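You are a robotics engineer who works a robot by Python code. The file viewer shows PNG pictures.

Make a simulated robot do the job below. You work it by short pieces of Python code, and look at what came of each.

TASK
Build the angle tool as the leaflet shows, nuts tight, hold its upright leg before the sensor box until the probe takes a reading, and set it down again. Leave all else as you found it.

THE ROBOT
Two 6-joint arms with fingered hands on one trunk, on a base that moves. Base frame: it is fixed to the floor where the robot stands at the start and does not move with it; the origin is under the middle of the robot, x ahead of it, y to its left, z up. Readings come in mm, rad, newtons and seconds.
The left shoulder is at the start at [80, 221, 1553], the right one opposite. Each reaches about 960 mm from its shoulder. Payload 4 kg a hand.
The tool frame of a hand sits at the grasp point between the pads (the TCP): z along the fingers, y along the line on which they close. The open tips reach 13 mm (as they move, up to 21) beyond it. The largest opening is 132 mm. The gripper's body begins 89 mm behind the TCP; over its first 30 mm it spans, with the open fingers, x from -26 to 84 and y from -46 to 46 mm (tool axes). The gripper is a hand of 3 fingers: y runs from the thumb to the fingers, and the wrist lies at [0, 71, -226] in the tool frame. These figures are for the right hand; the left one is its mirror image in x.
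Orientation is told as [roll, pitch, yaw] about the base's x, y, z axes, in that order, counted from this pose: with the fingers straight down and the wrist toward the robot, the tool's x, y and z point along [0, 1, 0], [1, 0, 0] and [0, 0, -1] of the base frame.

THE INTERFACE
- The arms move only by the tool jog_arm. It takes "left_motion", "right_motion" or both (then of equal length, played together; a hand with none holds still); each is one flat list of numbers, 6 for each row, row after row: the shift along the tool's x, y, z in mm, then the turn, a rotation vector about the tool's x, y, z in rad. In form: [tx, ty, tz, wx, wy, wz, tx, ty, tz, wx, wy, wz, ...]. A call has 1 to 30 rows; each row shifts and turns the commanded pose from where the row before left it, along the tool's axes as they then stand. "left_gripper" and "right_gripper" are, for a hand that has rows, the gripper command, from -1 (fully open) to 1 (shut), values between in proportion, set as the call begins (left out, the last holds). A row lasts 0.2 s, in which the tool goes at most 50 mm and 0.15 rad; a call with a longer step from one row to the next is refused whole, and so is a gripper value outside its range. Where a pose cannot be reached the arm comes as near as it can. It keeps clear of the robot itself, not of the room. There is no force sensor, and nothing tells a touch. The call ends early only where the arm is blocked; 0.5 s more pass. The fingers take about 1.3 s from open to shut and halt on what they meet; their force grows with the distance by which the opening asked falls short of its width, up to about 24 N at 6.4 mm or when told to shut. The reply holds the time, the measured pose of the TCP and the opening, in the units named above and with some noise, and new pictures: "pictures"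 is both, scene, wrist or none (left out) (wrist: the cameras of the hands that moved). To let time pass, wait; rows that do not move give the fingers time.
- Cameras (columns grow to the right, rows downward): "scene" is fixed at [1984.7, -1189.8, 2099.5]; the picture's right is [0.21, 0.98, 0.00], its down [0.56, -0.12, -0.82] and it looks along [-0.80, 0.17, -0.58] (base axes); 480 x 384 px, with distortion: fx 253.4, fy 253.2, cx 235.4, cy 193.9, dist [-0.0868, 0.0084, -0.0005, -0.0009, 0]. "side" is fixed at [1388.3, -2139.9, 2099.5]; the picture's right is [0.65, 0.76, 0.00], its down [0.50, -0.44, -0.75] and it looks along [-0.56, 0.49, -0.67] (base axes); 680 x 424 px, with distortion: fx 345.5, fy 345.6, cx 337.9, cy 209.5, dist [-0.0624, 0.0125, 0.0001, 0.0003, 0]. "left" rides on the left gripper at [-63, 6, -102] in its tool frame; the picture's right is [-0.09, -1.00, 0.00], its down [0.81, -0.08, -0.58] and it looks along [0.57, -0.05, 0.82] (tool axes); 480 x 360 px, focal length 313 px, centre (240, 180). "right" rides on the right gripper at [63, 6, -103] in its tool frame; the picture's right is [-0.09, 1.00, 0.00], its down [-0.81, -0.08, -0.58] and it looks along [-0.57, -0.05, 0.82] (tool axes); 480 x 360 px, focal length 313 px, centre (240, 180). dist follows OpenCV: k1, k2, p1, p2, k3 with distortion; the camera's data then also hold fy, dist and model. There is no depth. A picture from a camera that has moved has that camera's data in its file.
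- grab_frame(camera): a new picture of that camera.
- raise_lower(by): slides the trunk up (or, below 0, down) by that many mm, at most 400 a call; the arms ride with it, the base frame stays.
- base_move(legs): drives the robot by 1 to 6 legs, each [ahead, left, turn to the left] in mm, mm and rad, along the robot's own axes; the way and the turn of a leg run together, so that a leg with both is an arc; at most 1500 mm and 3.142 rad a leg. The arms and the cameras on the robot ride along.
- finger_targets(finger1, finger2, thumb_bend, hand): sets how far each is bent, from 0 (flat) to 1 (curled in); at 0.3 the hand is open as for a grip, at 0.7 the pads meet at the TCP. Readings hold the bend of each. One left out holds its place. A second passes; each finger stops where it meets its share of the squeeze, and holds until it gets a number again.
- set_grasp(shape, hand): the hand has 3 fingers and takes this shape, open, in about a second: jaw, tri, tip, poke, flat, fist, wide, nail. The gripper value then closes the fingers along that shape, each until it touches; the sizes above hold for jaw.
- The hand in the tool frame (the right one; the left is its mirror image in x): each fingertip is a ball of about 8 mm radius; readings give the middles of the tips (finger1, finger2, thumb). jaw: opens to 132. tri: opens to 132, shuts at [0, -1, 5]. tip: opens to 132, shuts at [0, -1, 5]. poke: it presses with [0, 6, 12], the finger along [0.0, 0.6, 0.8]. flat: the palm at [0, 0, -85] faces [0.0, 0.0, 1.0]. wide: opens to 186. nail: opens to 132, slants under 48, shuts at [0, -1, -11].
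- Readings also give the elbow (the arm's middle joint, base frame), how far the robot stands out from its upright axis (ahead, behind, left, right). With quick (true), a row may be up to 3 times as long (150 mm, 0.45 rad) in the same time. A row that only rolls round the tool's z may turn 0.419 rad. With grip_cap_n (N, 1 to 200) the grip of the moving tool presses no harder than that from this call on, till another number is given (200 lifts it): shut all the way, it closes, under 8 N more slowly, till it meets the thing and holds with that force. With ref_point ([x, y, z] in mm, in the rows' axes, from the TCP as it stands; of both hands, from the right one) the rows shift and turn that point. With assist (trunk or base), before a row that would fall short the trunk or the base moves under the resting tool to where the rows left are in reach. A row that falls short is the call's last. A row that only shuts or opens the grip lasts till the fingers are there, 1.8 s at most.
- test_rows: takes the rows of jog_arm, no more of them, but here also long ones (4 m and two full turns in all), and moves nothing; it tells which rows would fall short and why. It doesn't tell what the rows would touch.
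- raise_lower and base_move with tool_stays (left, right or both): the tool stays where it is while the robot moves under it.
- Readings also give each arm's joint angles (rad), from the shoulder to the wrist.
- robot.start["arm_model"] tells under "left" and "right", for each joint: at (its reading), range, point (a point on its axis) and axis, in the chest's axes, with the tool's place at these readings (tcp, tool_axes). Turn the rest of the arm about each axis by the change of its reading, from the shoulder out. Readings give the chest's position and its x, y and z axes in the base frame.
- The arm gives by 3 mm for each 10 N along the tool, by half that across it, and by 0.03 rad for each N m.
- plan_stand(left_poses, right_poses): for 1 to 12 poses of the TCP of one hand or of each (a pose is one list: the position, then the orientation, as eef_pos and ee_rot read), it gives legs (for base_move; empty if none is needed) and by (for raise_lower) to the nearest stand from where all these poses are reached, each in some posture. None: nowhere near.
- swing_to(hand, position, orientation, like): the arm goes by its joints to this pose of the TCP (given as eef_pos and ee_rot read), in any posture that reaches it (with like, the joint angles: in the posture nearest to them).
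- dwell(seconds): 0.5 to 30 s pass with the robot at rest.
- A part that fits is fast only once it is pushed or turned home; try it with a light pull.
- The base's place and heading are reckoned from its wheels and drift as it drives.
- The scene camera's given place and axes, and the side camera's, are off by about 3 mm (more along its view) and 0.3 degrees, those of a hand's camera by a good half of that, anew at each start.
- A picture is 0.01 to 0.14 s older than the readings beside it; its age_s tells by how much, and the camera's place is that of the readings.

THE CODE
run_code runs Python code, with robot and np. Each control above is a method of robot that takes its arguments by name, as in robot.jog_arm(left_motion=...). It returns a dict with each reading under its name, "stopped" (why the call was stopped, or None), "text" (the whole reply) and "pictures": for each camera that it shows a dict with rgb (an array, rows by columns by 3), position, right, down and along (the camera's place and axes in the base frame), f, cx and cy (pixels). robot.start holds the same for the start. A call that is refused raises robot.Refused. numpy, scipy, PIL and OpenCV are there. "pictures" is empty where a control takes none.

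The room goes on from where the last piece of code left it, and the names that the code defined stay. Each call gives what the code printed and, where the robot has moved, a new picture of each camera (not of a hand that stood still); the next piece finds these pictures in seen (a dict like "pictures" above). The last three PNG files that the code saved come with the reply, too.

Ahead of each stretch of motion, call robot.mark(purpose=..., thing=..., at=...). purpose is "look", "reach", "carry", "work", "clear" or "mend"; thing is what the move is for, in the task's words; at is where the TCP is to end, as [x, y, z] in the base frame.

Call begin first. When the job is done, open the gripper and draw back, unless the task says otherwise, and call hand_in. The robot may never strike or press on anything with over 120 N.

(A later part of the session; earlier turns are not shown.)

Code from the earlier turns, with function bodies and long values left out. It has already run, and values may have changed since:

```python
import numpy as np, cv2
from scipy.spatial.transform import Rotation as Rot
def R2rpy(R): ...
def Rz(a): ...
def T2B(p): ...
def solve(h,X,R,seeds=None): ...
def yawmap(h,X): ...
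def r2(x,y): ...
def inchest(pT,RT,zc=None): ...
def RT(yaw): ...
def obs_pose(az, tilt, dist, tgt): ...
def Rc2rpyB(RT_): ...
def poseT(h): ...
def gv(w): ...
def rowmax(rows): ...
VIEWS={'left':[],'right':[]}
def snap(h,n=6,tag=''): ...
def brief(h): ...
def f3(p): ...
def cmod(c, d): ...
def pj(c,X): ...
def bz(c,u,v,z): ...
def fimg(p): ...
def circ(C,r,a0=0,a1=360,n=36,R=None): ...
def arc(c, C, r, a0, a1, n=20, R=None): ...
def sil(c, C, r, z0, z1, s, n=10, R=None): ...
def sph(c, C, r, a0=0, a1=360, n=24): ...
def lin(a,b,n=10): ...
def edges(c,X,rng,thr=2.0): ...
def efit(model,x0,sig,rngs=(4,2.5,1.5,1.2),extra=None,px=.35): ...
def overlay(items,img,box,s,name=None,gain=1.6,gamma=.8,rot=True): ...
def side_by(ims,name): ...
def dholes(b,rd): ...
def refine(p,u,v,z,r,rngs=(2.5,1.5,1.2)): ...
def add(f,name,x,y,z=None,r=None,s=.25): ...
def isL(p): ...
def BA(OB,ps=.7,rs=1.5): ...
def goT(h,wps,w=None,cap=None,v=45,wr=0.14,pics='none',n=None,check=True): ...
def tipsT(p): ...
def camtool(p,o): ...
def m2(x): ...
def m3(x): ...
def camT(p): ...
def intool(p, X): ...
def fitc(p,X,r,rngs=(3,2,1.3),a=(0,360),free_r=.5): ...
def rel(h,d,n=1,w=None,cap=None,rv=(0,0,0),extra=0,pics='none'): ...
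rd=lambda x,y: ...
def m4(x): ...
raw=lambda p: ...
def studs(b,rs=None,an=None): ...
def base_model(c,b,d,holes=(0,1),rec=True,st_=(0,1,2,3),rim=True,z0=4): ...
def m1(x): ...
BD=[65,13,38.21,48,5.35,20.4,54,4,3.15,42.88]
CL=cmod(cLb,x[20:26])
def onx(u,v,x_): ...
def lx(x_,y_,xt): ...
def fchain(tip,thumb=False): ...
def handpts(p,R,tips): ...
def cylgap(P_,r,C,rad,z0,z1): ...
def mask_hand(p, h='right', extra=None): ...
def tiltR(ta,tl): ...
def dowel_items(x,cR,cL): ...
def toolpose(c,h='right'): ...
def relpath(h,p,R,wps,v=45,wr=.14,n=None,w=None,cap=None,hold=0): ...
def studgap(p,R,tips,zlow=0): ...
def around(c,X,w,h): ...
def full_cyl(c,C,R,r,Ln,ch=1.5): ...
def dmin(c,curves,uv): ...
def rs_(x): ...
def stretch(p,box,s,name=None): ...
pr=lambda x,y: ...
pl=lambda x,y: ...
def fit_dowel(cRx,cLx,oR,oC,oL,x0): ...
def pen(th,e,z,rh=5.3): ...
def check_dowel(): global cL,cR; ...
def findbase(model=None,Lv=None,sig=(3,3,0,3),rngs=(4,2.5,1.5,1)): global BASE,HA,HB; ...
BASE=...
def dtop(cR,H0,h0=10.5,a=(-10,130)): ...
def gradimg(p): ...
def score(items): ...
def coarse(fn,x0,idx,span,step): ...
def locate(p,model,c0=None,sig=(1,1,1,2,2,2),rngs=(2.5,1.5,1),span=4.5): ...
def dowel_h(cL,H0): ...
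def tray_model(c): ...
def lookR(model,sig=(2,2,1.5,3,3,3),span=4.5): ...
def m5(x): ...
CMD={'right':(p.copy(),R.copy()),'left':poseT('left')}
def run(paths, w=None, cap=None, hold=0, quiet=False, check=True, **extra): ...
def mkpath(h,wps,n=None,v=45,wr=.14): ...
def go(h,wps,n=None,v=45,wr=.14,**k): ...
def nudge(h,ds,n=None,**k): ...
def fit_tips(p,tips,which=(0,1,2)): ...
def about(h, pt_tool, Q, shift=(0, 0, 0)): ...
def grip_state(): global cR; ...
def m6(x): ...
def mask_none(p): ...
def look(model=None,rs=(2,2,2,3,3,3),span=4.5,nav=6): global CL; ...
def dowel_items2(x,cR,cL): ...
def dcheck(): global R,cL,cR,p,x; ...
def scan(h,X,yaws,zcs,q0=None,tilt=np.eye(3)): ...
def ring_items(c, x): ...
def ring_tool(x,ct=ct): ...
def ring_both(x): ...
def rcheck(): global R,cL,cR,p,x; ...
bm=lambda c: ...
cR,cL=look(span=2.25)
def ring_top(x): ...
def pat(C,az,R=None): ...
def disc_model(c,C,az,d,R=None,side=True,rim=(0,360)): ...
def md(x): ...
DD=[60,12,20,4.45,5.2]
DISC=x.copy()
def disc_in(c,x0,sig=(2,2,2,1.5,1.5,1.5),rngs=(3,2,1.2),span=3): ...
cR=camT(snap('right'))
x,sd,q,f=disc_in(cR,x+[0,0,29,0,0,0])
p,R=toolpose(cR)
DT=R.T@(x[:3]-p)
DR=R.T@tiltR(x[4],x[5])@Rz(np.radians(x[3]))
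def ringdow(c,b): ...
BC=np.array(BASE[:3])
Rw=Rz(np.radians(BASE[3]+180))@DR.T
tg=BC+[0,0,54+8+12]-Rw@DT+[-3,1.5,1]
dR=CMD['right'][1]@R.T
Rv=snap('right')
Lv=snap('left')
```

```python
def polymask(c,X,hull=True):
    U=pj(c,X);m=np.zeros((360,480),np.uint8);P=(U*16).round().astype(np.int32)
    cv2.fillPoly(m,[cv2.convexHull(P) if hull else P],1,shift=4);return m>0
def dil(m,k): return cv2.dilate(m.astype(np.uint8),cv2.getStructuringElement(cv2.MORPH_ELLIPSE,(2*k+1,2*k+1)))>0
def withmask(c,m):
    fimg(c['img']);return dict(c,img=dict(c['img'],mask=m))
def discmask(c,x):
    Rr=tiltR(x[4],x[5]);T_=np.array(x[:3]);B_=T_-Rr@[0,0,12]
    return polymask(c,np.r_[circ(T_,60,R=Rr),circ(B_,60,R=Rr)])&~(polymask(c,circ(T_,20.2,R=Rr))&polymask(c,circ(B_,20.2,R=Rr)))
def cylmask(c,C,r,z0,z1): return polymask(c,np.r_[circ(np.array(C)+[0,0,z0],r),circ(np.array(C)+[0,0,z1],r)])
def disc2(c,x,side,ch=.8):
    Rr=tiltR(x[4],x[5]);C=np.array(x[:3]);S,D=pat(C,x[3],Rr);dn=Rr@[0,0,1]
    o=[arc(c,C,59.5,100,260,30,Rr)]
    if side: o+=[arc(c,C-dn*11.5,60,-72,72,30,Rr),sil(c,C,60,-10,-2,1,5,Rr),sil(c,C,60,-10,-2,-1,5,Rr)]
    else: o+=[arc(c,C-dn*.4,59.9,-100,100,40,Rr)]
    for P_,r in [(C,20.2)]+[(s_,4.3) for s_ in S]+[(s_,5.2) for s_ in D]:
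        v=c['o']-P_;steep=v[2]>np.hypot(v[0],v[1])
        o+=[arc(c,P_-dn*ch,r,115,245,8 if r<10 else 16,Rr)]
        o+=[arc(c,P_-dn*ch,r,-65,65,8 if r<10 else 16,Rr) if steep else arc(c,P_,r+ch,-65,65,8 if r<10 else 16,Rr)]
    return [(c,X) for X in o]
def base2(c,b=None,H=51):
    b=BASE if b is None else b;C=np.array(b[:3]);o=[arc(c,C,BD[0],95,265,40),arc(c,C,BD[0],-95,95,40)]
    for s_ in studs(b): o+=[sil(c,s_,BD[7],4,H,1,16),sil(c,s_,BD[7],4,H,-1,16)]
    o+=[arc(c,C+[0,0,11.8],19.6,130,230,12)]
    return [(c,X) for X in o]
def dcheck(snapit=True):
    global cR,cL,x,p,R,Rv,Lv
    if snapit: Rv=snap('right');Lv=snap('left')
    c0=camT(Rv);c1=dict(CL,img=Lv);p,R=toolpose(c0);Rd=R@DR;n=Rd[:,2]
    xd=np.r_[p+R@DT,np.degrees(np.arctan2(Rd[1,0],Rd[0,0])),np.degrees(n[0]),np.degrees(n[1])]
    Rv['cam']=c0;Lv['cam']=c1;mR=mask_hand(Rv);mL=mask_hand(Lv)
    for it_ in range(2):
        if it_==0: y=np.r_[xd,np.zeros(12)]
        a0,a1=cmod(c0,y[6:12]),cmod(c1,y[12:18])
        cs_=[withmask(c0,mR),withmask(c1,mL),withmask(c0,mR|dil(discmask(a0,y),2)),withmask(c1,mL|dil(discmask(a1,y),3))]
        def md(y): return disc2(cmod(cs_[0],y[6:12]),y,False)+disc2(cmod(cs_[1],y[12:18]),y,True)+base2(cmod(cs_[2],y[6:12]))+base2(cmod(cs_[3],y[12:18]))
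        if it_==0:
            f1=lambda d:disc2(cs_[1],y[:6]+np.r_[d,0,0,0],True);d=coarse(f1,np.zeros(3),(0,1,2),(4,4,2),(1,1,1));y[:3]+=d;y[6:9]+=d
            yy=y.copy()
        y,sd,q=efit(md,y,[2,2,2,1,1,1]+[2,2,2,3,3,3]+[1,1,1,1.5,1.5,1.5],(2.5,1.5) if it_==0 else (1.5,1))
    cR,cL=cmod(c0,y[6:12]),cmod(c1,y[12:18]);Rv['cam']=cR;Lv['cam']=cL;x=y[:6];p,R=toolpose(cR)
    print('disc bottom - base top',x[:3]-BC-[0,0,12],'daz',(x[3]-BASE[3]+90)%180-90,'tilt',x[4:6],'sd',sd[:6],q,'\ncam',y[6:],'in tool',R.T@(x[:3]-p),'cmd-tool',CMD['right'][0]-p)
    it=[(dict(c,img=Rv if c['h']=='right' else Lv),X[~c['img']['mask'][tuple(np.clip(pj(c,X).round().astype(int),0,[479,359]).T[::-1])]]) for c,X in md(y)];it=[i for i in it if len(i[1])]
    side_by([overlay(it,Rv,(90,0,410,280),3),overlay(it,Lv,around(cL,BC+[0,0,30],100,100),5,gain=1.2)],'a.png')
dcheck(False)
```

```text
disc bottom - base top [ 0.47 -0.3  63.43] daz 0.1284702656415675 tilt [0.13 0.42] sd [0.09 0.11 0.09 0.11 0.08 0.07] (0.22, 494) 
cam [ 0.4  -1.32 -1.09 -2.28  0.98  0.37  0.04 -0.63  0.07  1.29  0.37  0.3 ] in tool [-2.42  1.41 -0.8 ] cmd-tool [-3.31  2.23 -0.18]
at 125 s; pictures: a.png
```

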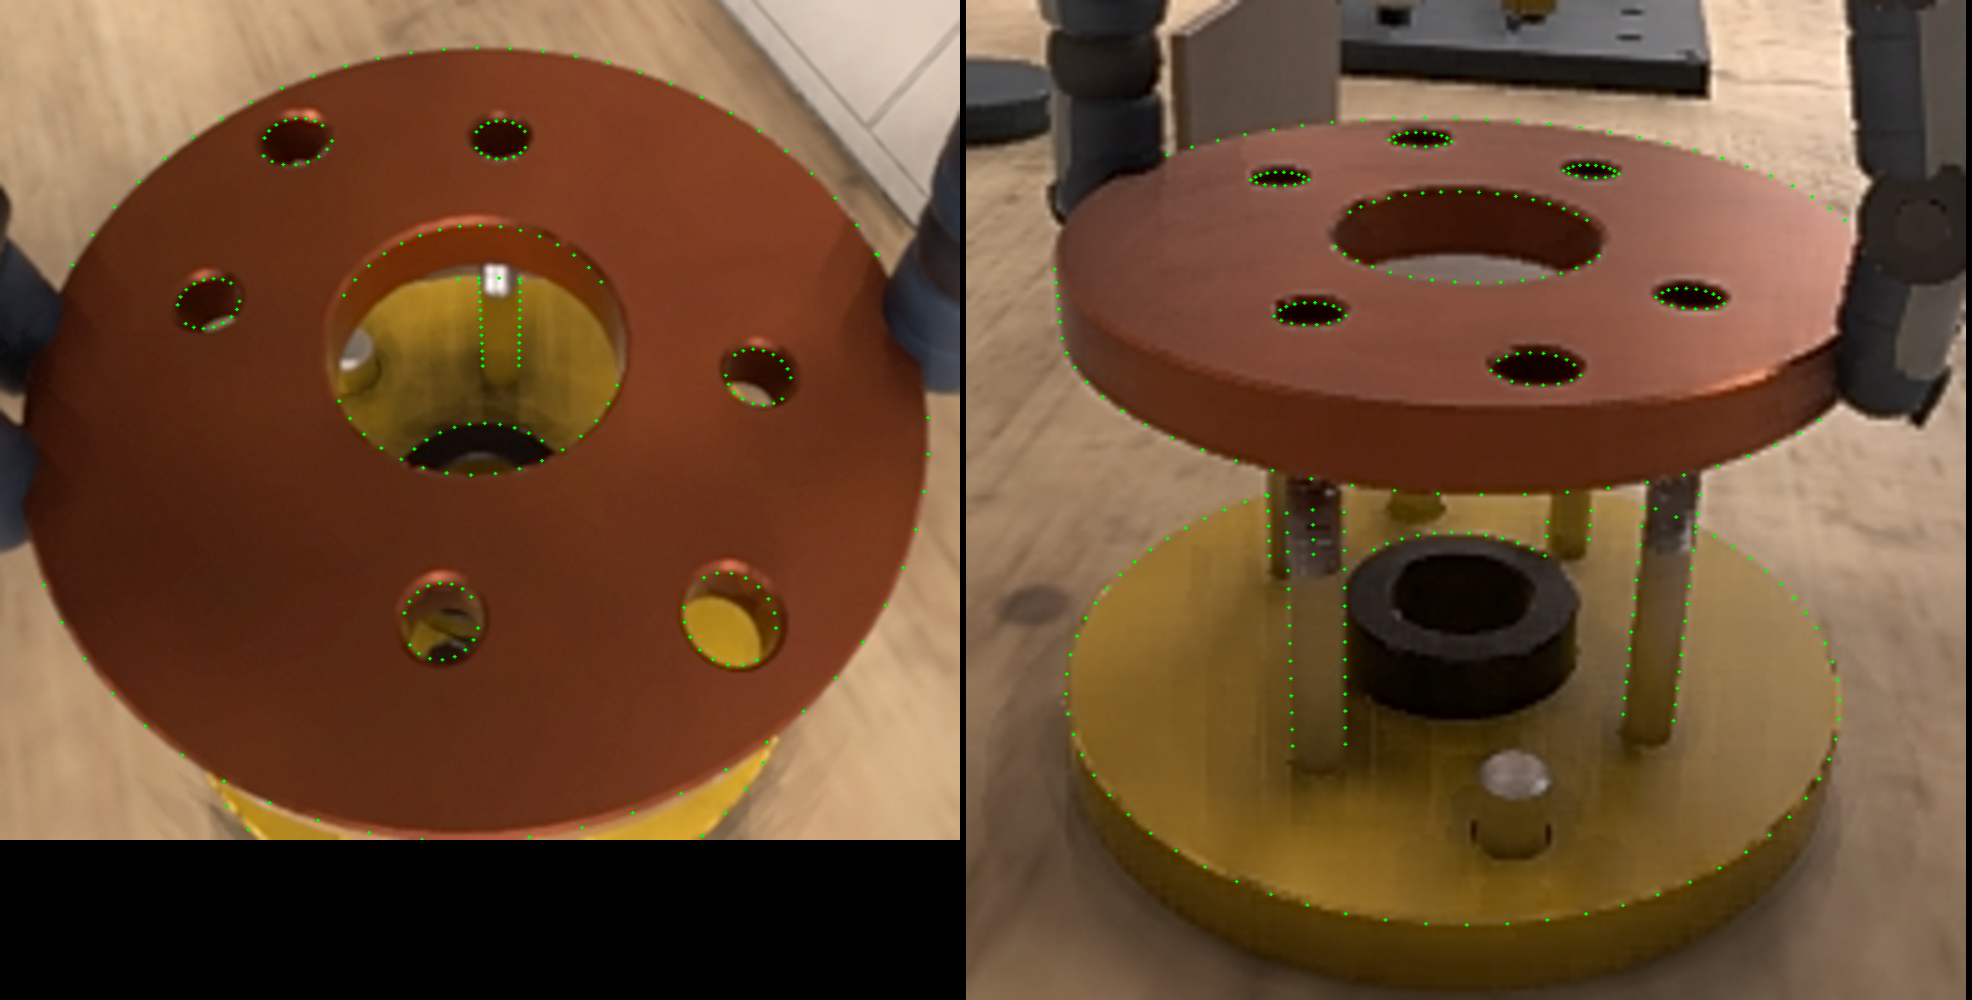

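```python
nudge('right',[[-.5,.3,-8]],n=[2]);dcheck()
```

```text
right T [132.88 244.17 899.3 ] rpy [  0.29   0.   162.32] w 114.0 q [-1.15  0.62  1.29 -0.71 -1.76 -1.88] tips [[12.3, 65.4, 5.9], [-12.0, 66.1, 5.0], [0.5, -63.7, 5.0]] zc 1328.7 t 125.7
disc bottom - base top [-0.48  0.24 53.97] daz 0.15902573058031066 tilt [0.1  0.47] sd [0.09 0.1  0.1  0.11 0.08 0.08] (0.23, 452) 
cam [-0.24 -1.61 -0.   -1.91  1.04 -0.47  0.18 -0.29  0.35  1.49 -0.68  1.02] in tool [-2.43  1.39 -0.83] cmd-tool [-2.84  2.    1.32]
at 126 s; pictures: scene, right, side, a.png
```

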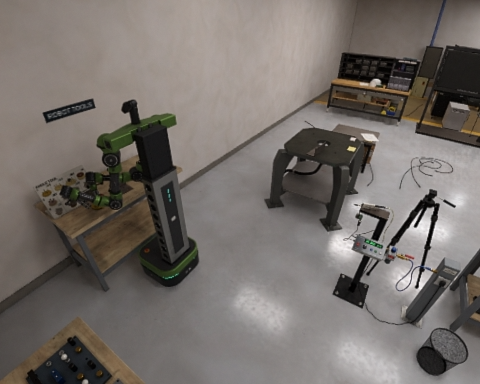

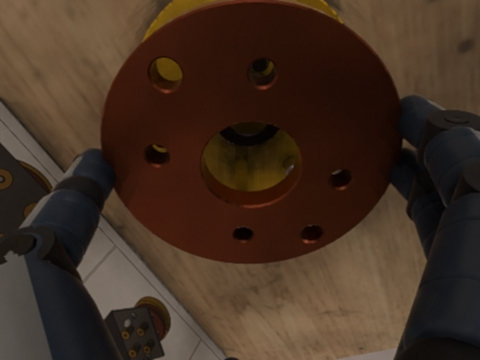

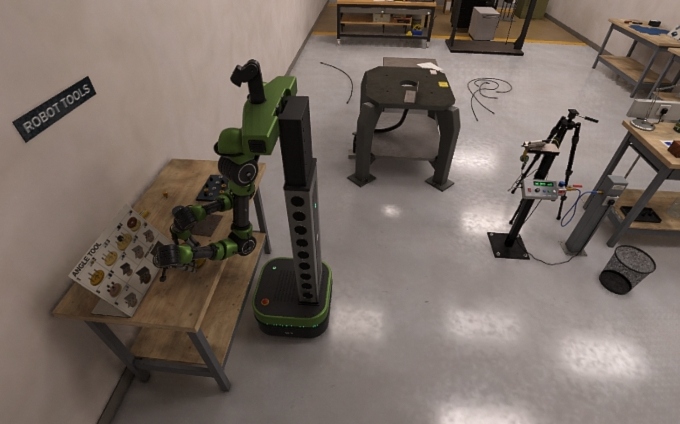

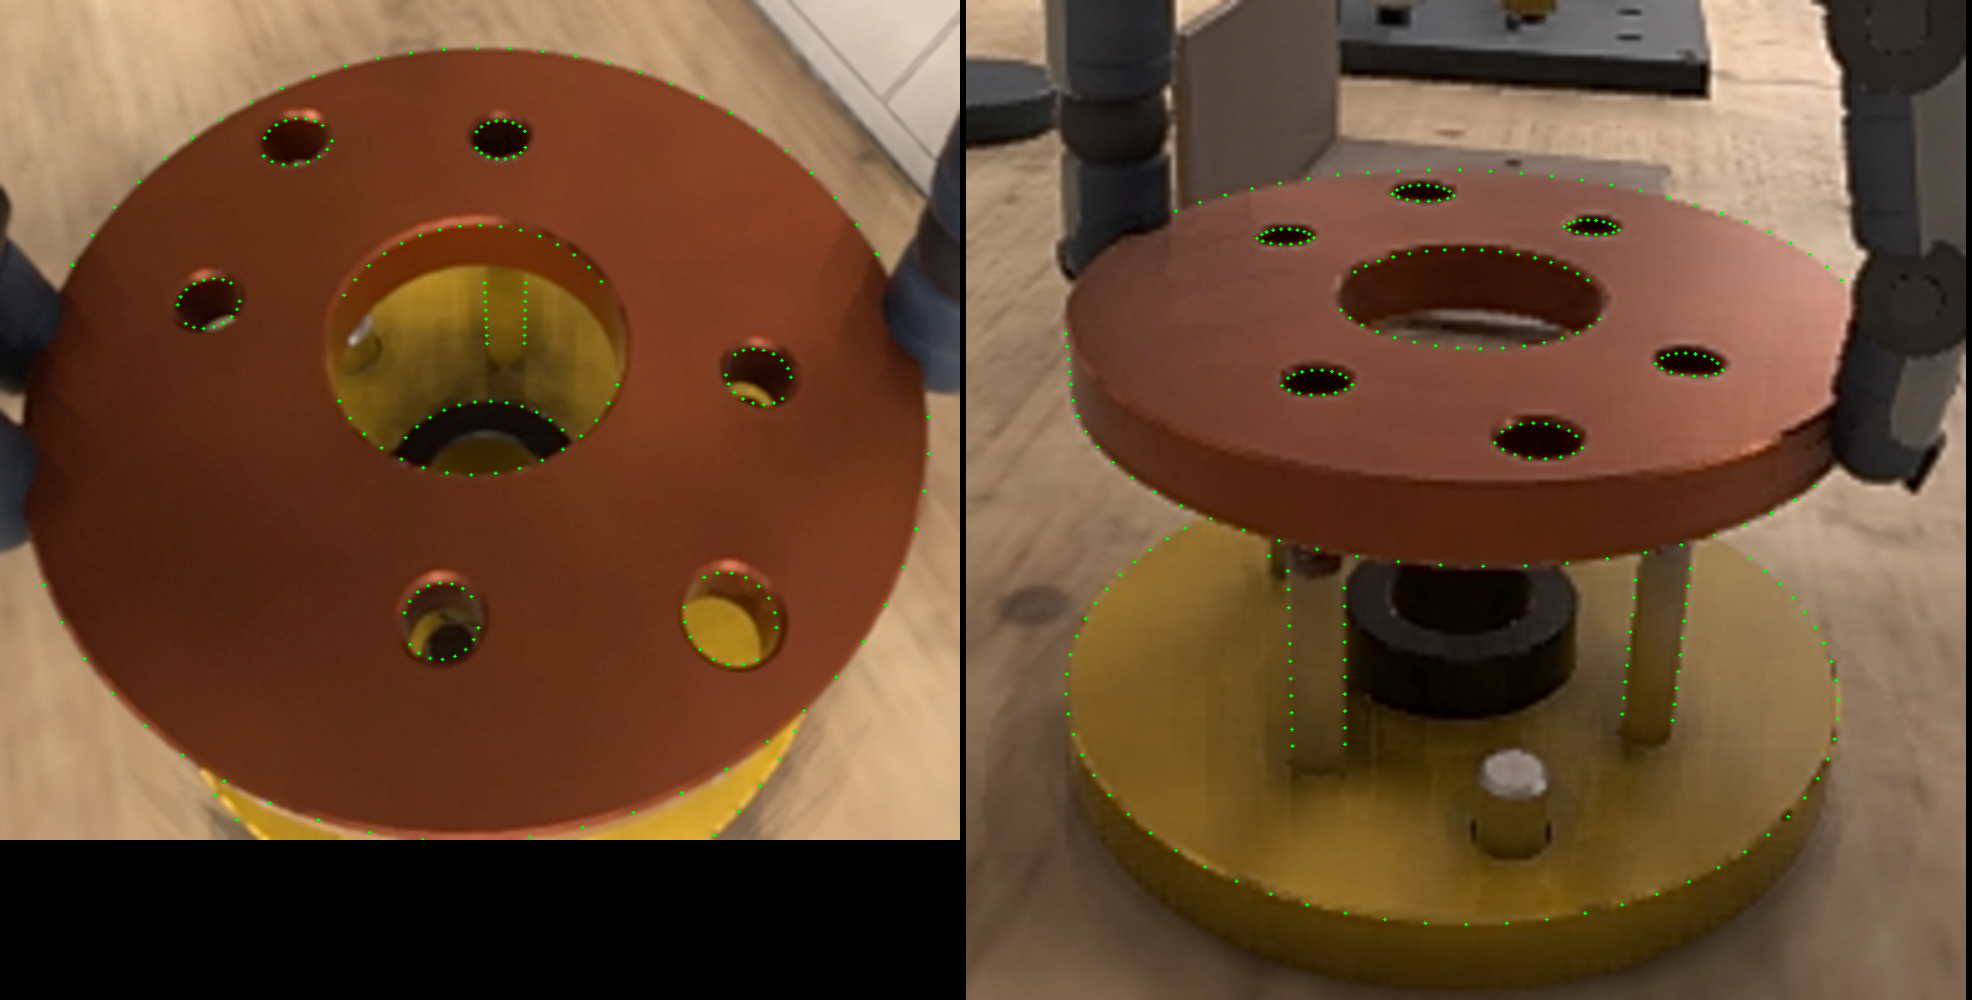

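```python
go('right',[about('right',[0,0,12],tiltR(0,-.35),[.3,-.15,-7])],n=[3]);dcheck()
```

```text
right T [133.58 244.75 892.5 ] rpy [  0.29   0.   162.32] w 114.0 q [-1.15  0.62  1.27 -0.71 -1.74 -1.87] tips [[12.3, 65.4, 5.9], [-12.0, 66.1, 5.0], [0.5, -63.7, 5.0]] zc 1330.7 t 126.8
disc bottom - base top [ 0.32  1.02 46.87] daz 0.07670143909513172 tilt [0.22 0.62] sd [0.09 0.1  0.11 0.11 0.09 0.08] (0.27, 431) 
cam [ 0.3  -0.83 -0.95 -0.67 -0.34  2.84 -0.06 -0.43  0.06 -0.2  -0.65  0.36] in tool [-2.32  1.43 -0.83] cmd-tool [-3.41  0.9   1.42]
at 127 s; pictures: scene, right, side, a.png
```

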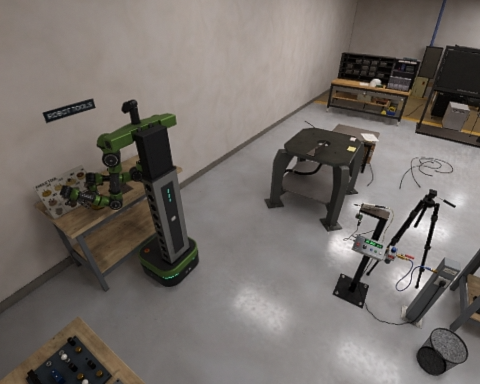

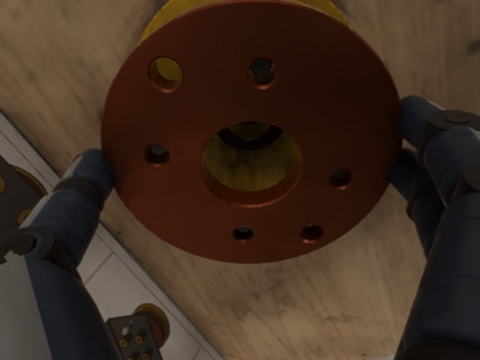

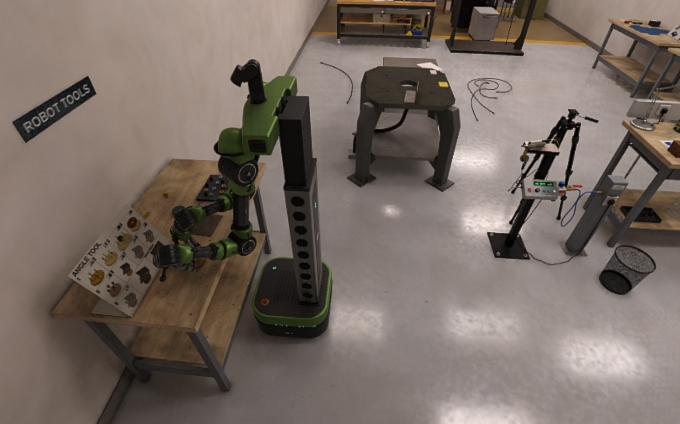

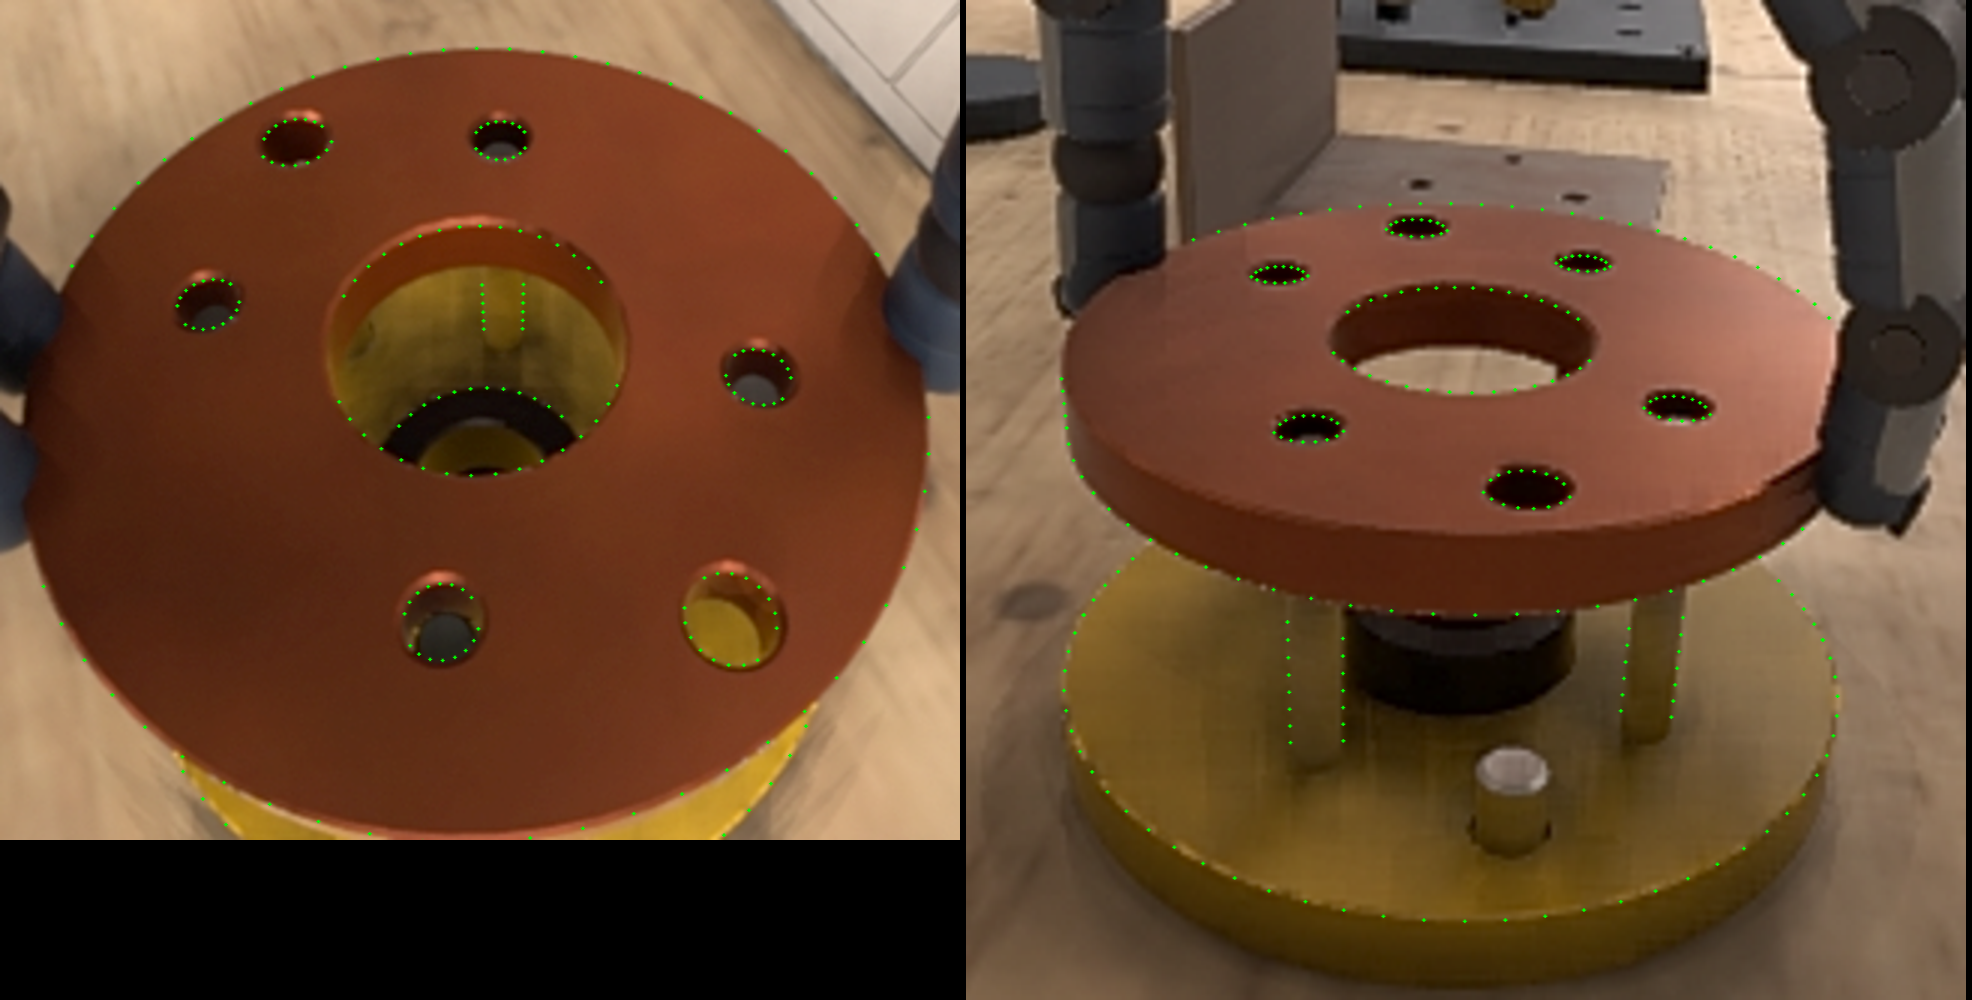

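```python
nudge('right',[[-.2,-.6,-10],[-.3,-.7,-33]],n=[2,3]);dcheck()
```

```text
right T [132.86 245.58 859.9 ] rpy [  0.29   0.   162.32] w 114.0 q [-1.15  0.6   1.21 -0.7  -1.68 -1.81] tips [[12.3, 65.4, 5.9], [-12.0, 66.1, 5.0], [0.5, -63.7, 5.0]] zc 1328.6 t 128.3
disc bottom - base top [-0.11  1.93 14.25] daz 0.05784302840032751 tilt [0.15 0.46] sd [0.09 0.14 0.17 0.12 0.1  0.09] (0.21, 347) 
cam [ 0.26  0.02  0.21  4.03  1.79 -1.74 -0.24  1.22 -0.12  0.29 -0.26 -0.65] in tool [-2.45  1.37 -0.53] cmd-tool [-3.19 -0.61  0.73]
at 128 s; pictures: scene, right, side, a.png
```

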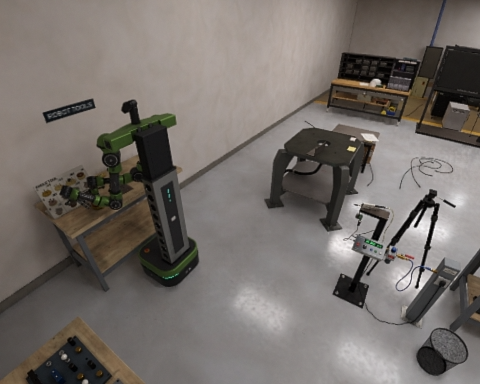

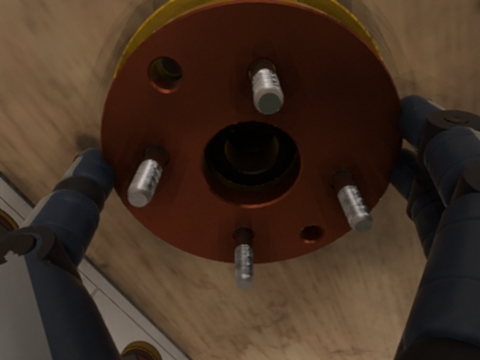

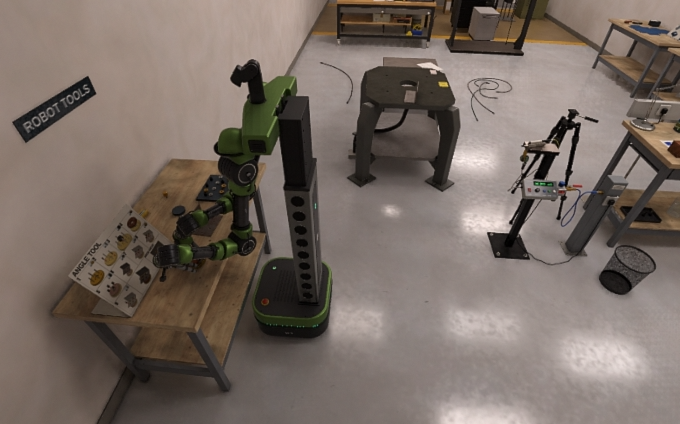

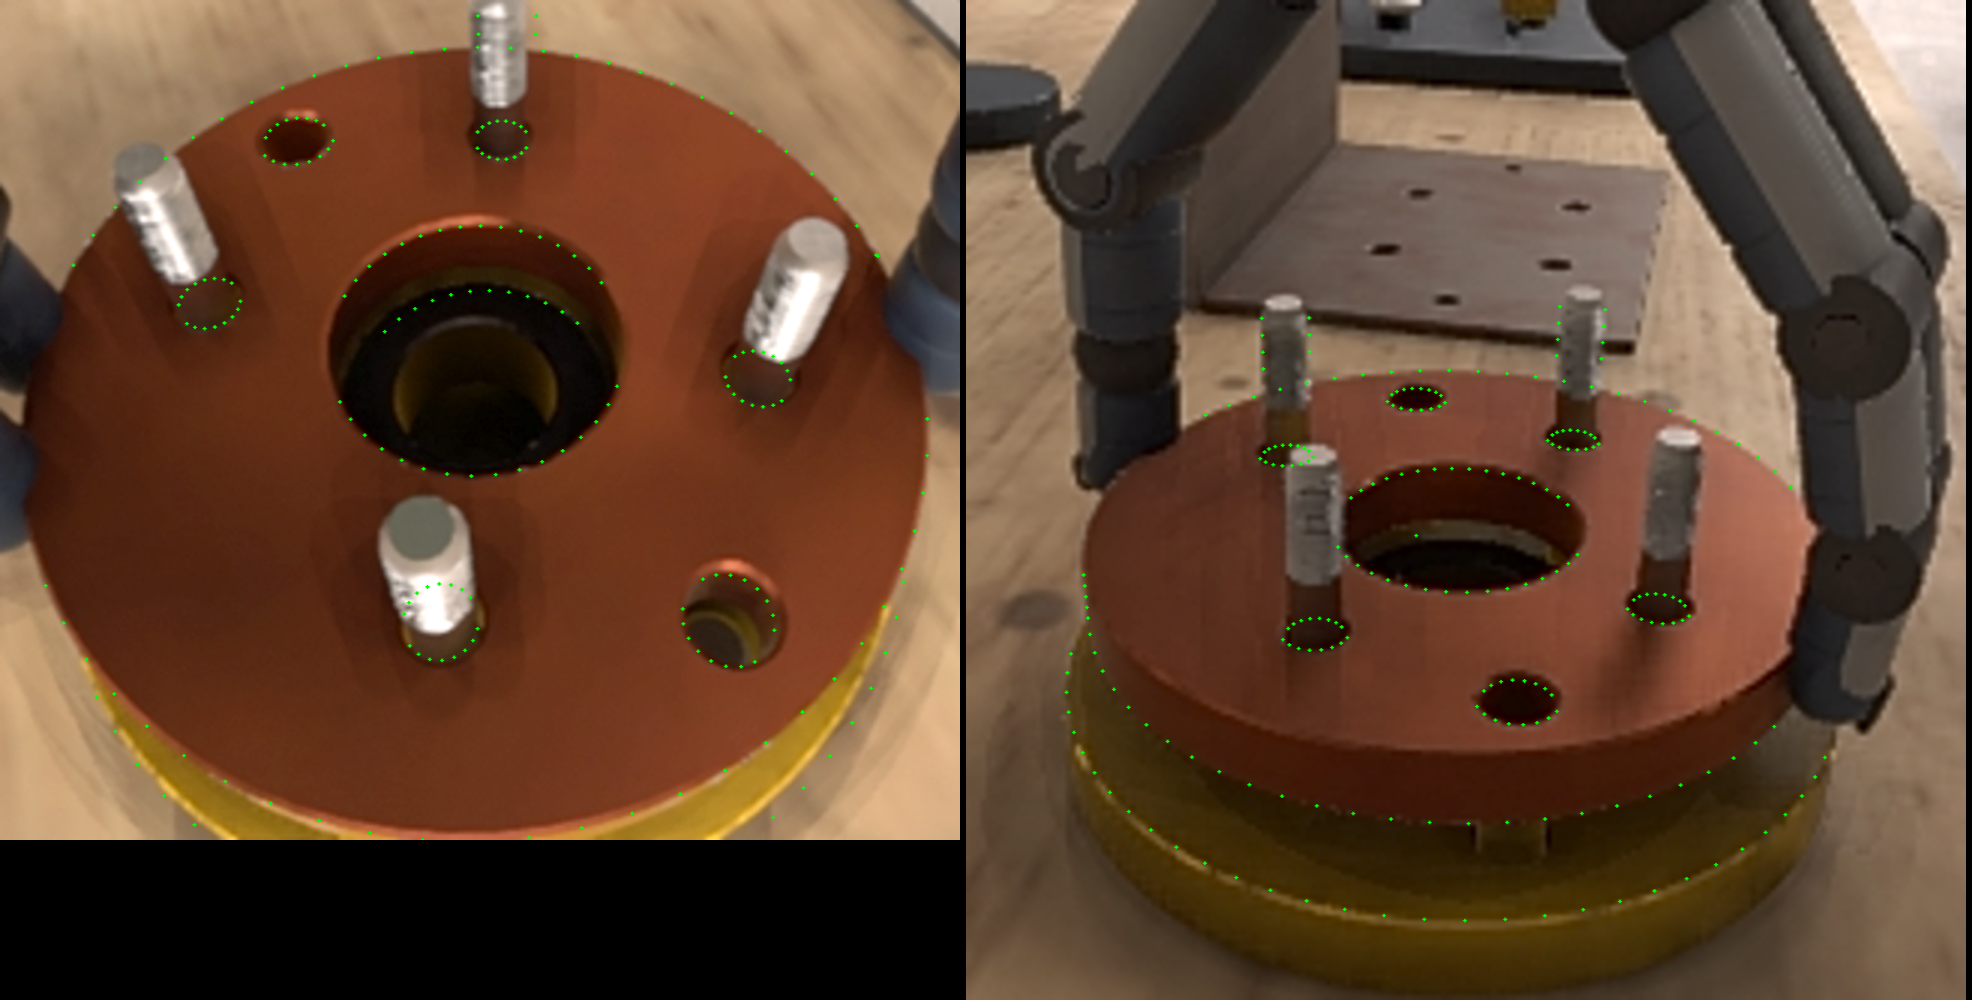

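```python
nudge('right',[[0,-.5,-12]],n=[4])
Rv=snap('right');Lv=snap('left')
cR=camT(Rv);Rv['mask']=mask_hand(Rv)
x,sd,q,f=disc_in(cR,list(BC+[0,1,14])+[BASE[3]+180,0,0]);p,R=toolpose(cR);print(x,q,'disc in tool',R.T@(x[:3]-p),'cmd-tool',CMD['right'][0]-p)
side_by([overlay([],Rv,(90,0,410,300),3),overlay([],Lv,around(cL,BC+[0,0,20],100,85),5,gain=1.2)],'a.png')
```

```text
right T [132.54 243.53 847.3 ] rpy [  0.29   0.   162.32] w 114.0 q [-1.15  0.59  1.18 -0.7  -1.66 -1.79] tips [[12.3, 65.4, 5.9], [-12.0, 66.1, 5.0], [0.5, -63.7, 5.0]] zc 1328.6 t 129.4
[132.7  246.78 847.75 105.28   0.11  -0.06] (0.27, 119) disc in tool [-2.49  1.06  0.06] cmd-tool [-2.87  0.08  0.7 ]
at 129 s; pictures: scene, right, side, a.png
```

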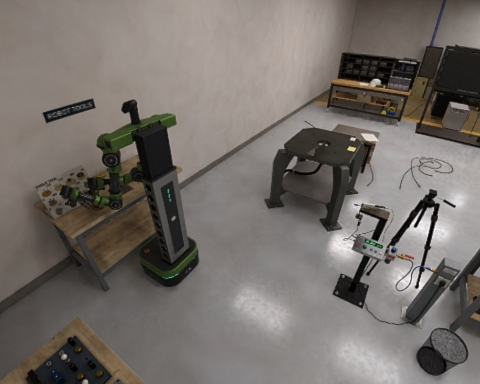

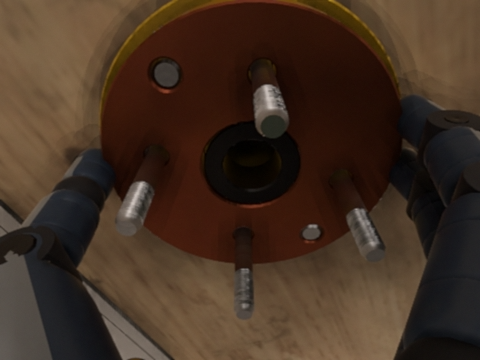

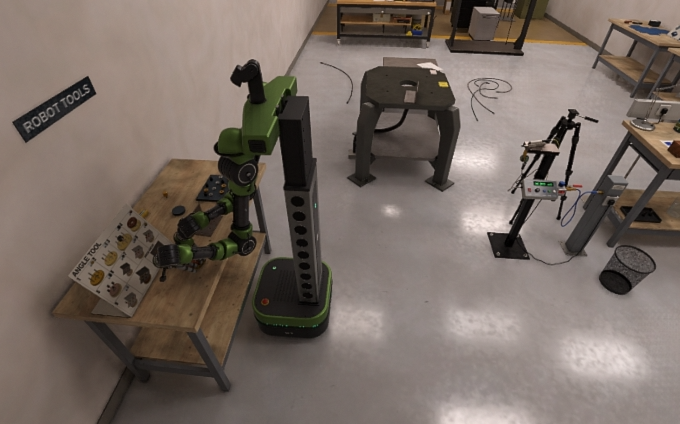

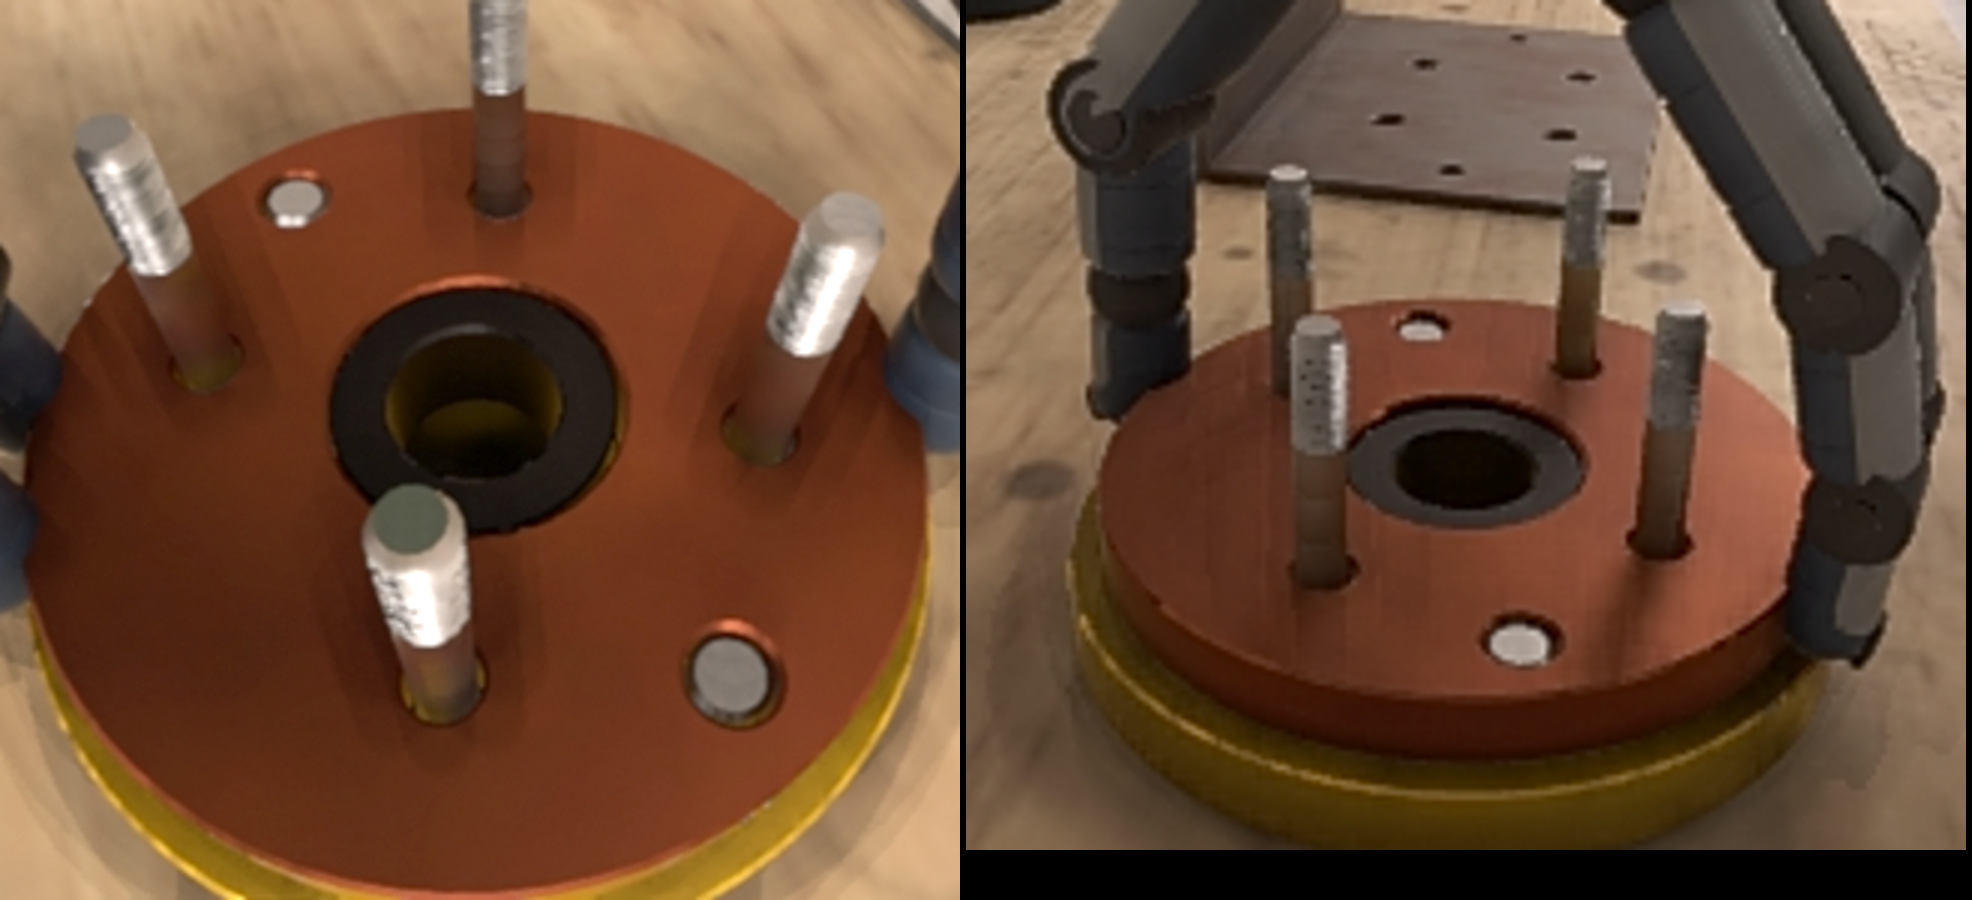

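```python
robot.mark(purpose='clear',thing='red disc',at=list(T2B(BC+[0,0,14])))
nudge('right',[[0,0,-.5]],n=[1],w=132,hold=1)
Lv=snap('left')
overlay([],Lv,around(cL,BC+[0,0,20],100,85),4,'a.png',gain=1.2)
for i,p_ in enumerate(VIEWS['right']):
    c=p_.get('cam') or camT(p_)
    if c['o'][1]<-150: print(i,p_.get('tag'),p_['t'],c['o'],'cam' in p_)
overlay([],VIEWS['right'][0],(0,0,480,360),3,'b.png',gain=1.6)
overlay([],VIEWS['right'][1],(0,0,480,360),3,'c.png',gain=1.6)
```

```text
right T [132.53 243.95 847.1 ] rpy [  0.17   0.   162.32] w 132.0 q [-1.15  0.6   1.18 -0.7  -1.65 -1.79] tips [[11.3, 73.6, 5.1], [-11.1, 73.6, 4.1], [-0.1, -74.8, 4.2]] zc 1328.6 t 130.7
0 tray high 28.7 [  66.01 -283.93 1159.26] False
1 dowel1 60 31.1 [  67.11 -284.45 1020.36] False
2 dowel1 25 33.8 [  66.59 -274.69  982.96] False
3 dowel1 25b 33.8 [  66.59 -274.69  982.96] False
4 dowel1 down 35.2 [  69.14 -272.71  960.56] False
5 dowel1 grip 37.4 [  68.9  -273.74  958.16] False
6 dowel1 up 38.8 [  67.94 -273.01 1002.16] False
21  60.8 [  61.29 -342.4   959.19] True
22  62.7 [  62.4  -341.08  959.19] True
23  65.1 [  77.24 -348.62  959.23] True
24  65.8 [  77.25 -348.61  958.82] True
25  68.7 [  77.21 -348.95  977.79] True
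26  72.9 [  62.19 -339.47  975.06] True
27  79.2 [  63.8  -341.23  960.37] True
28  80.0 [  62.55 -341.01  958.96] True
29  81.4 [  62.1  -339.99  959.02] False
30  83.4 [  61.83 -341.24  974.54] False
36  99.8 [ 480.   -501.59  994.07] False
37  101.6 [ 478.87 -499.95  949.02] False
38  104.3 [ 473.92 -498.9   982.52] False
44  118.3 [ 336.58 -150.78  984.44] False
45  119.1 [ 335.73 -155.79  957.82] False
46  120.7 [ 336.23 -156.61  956.34] False
47  121.7 [ 335.83 -158.87  986.85] False
at 131 s; pictures: scene, right, side, a.png, b.png, c.png
```

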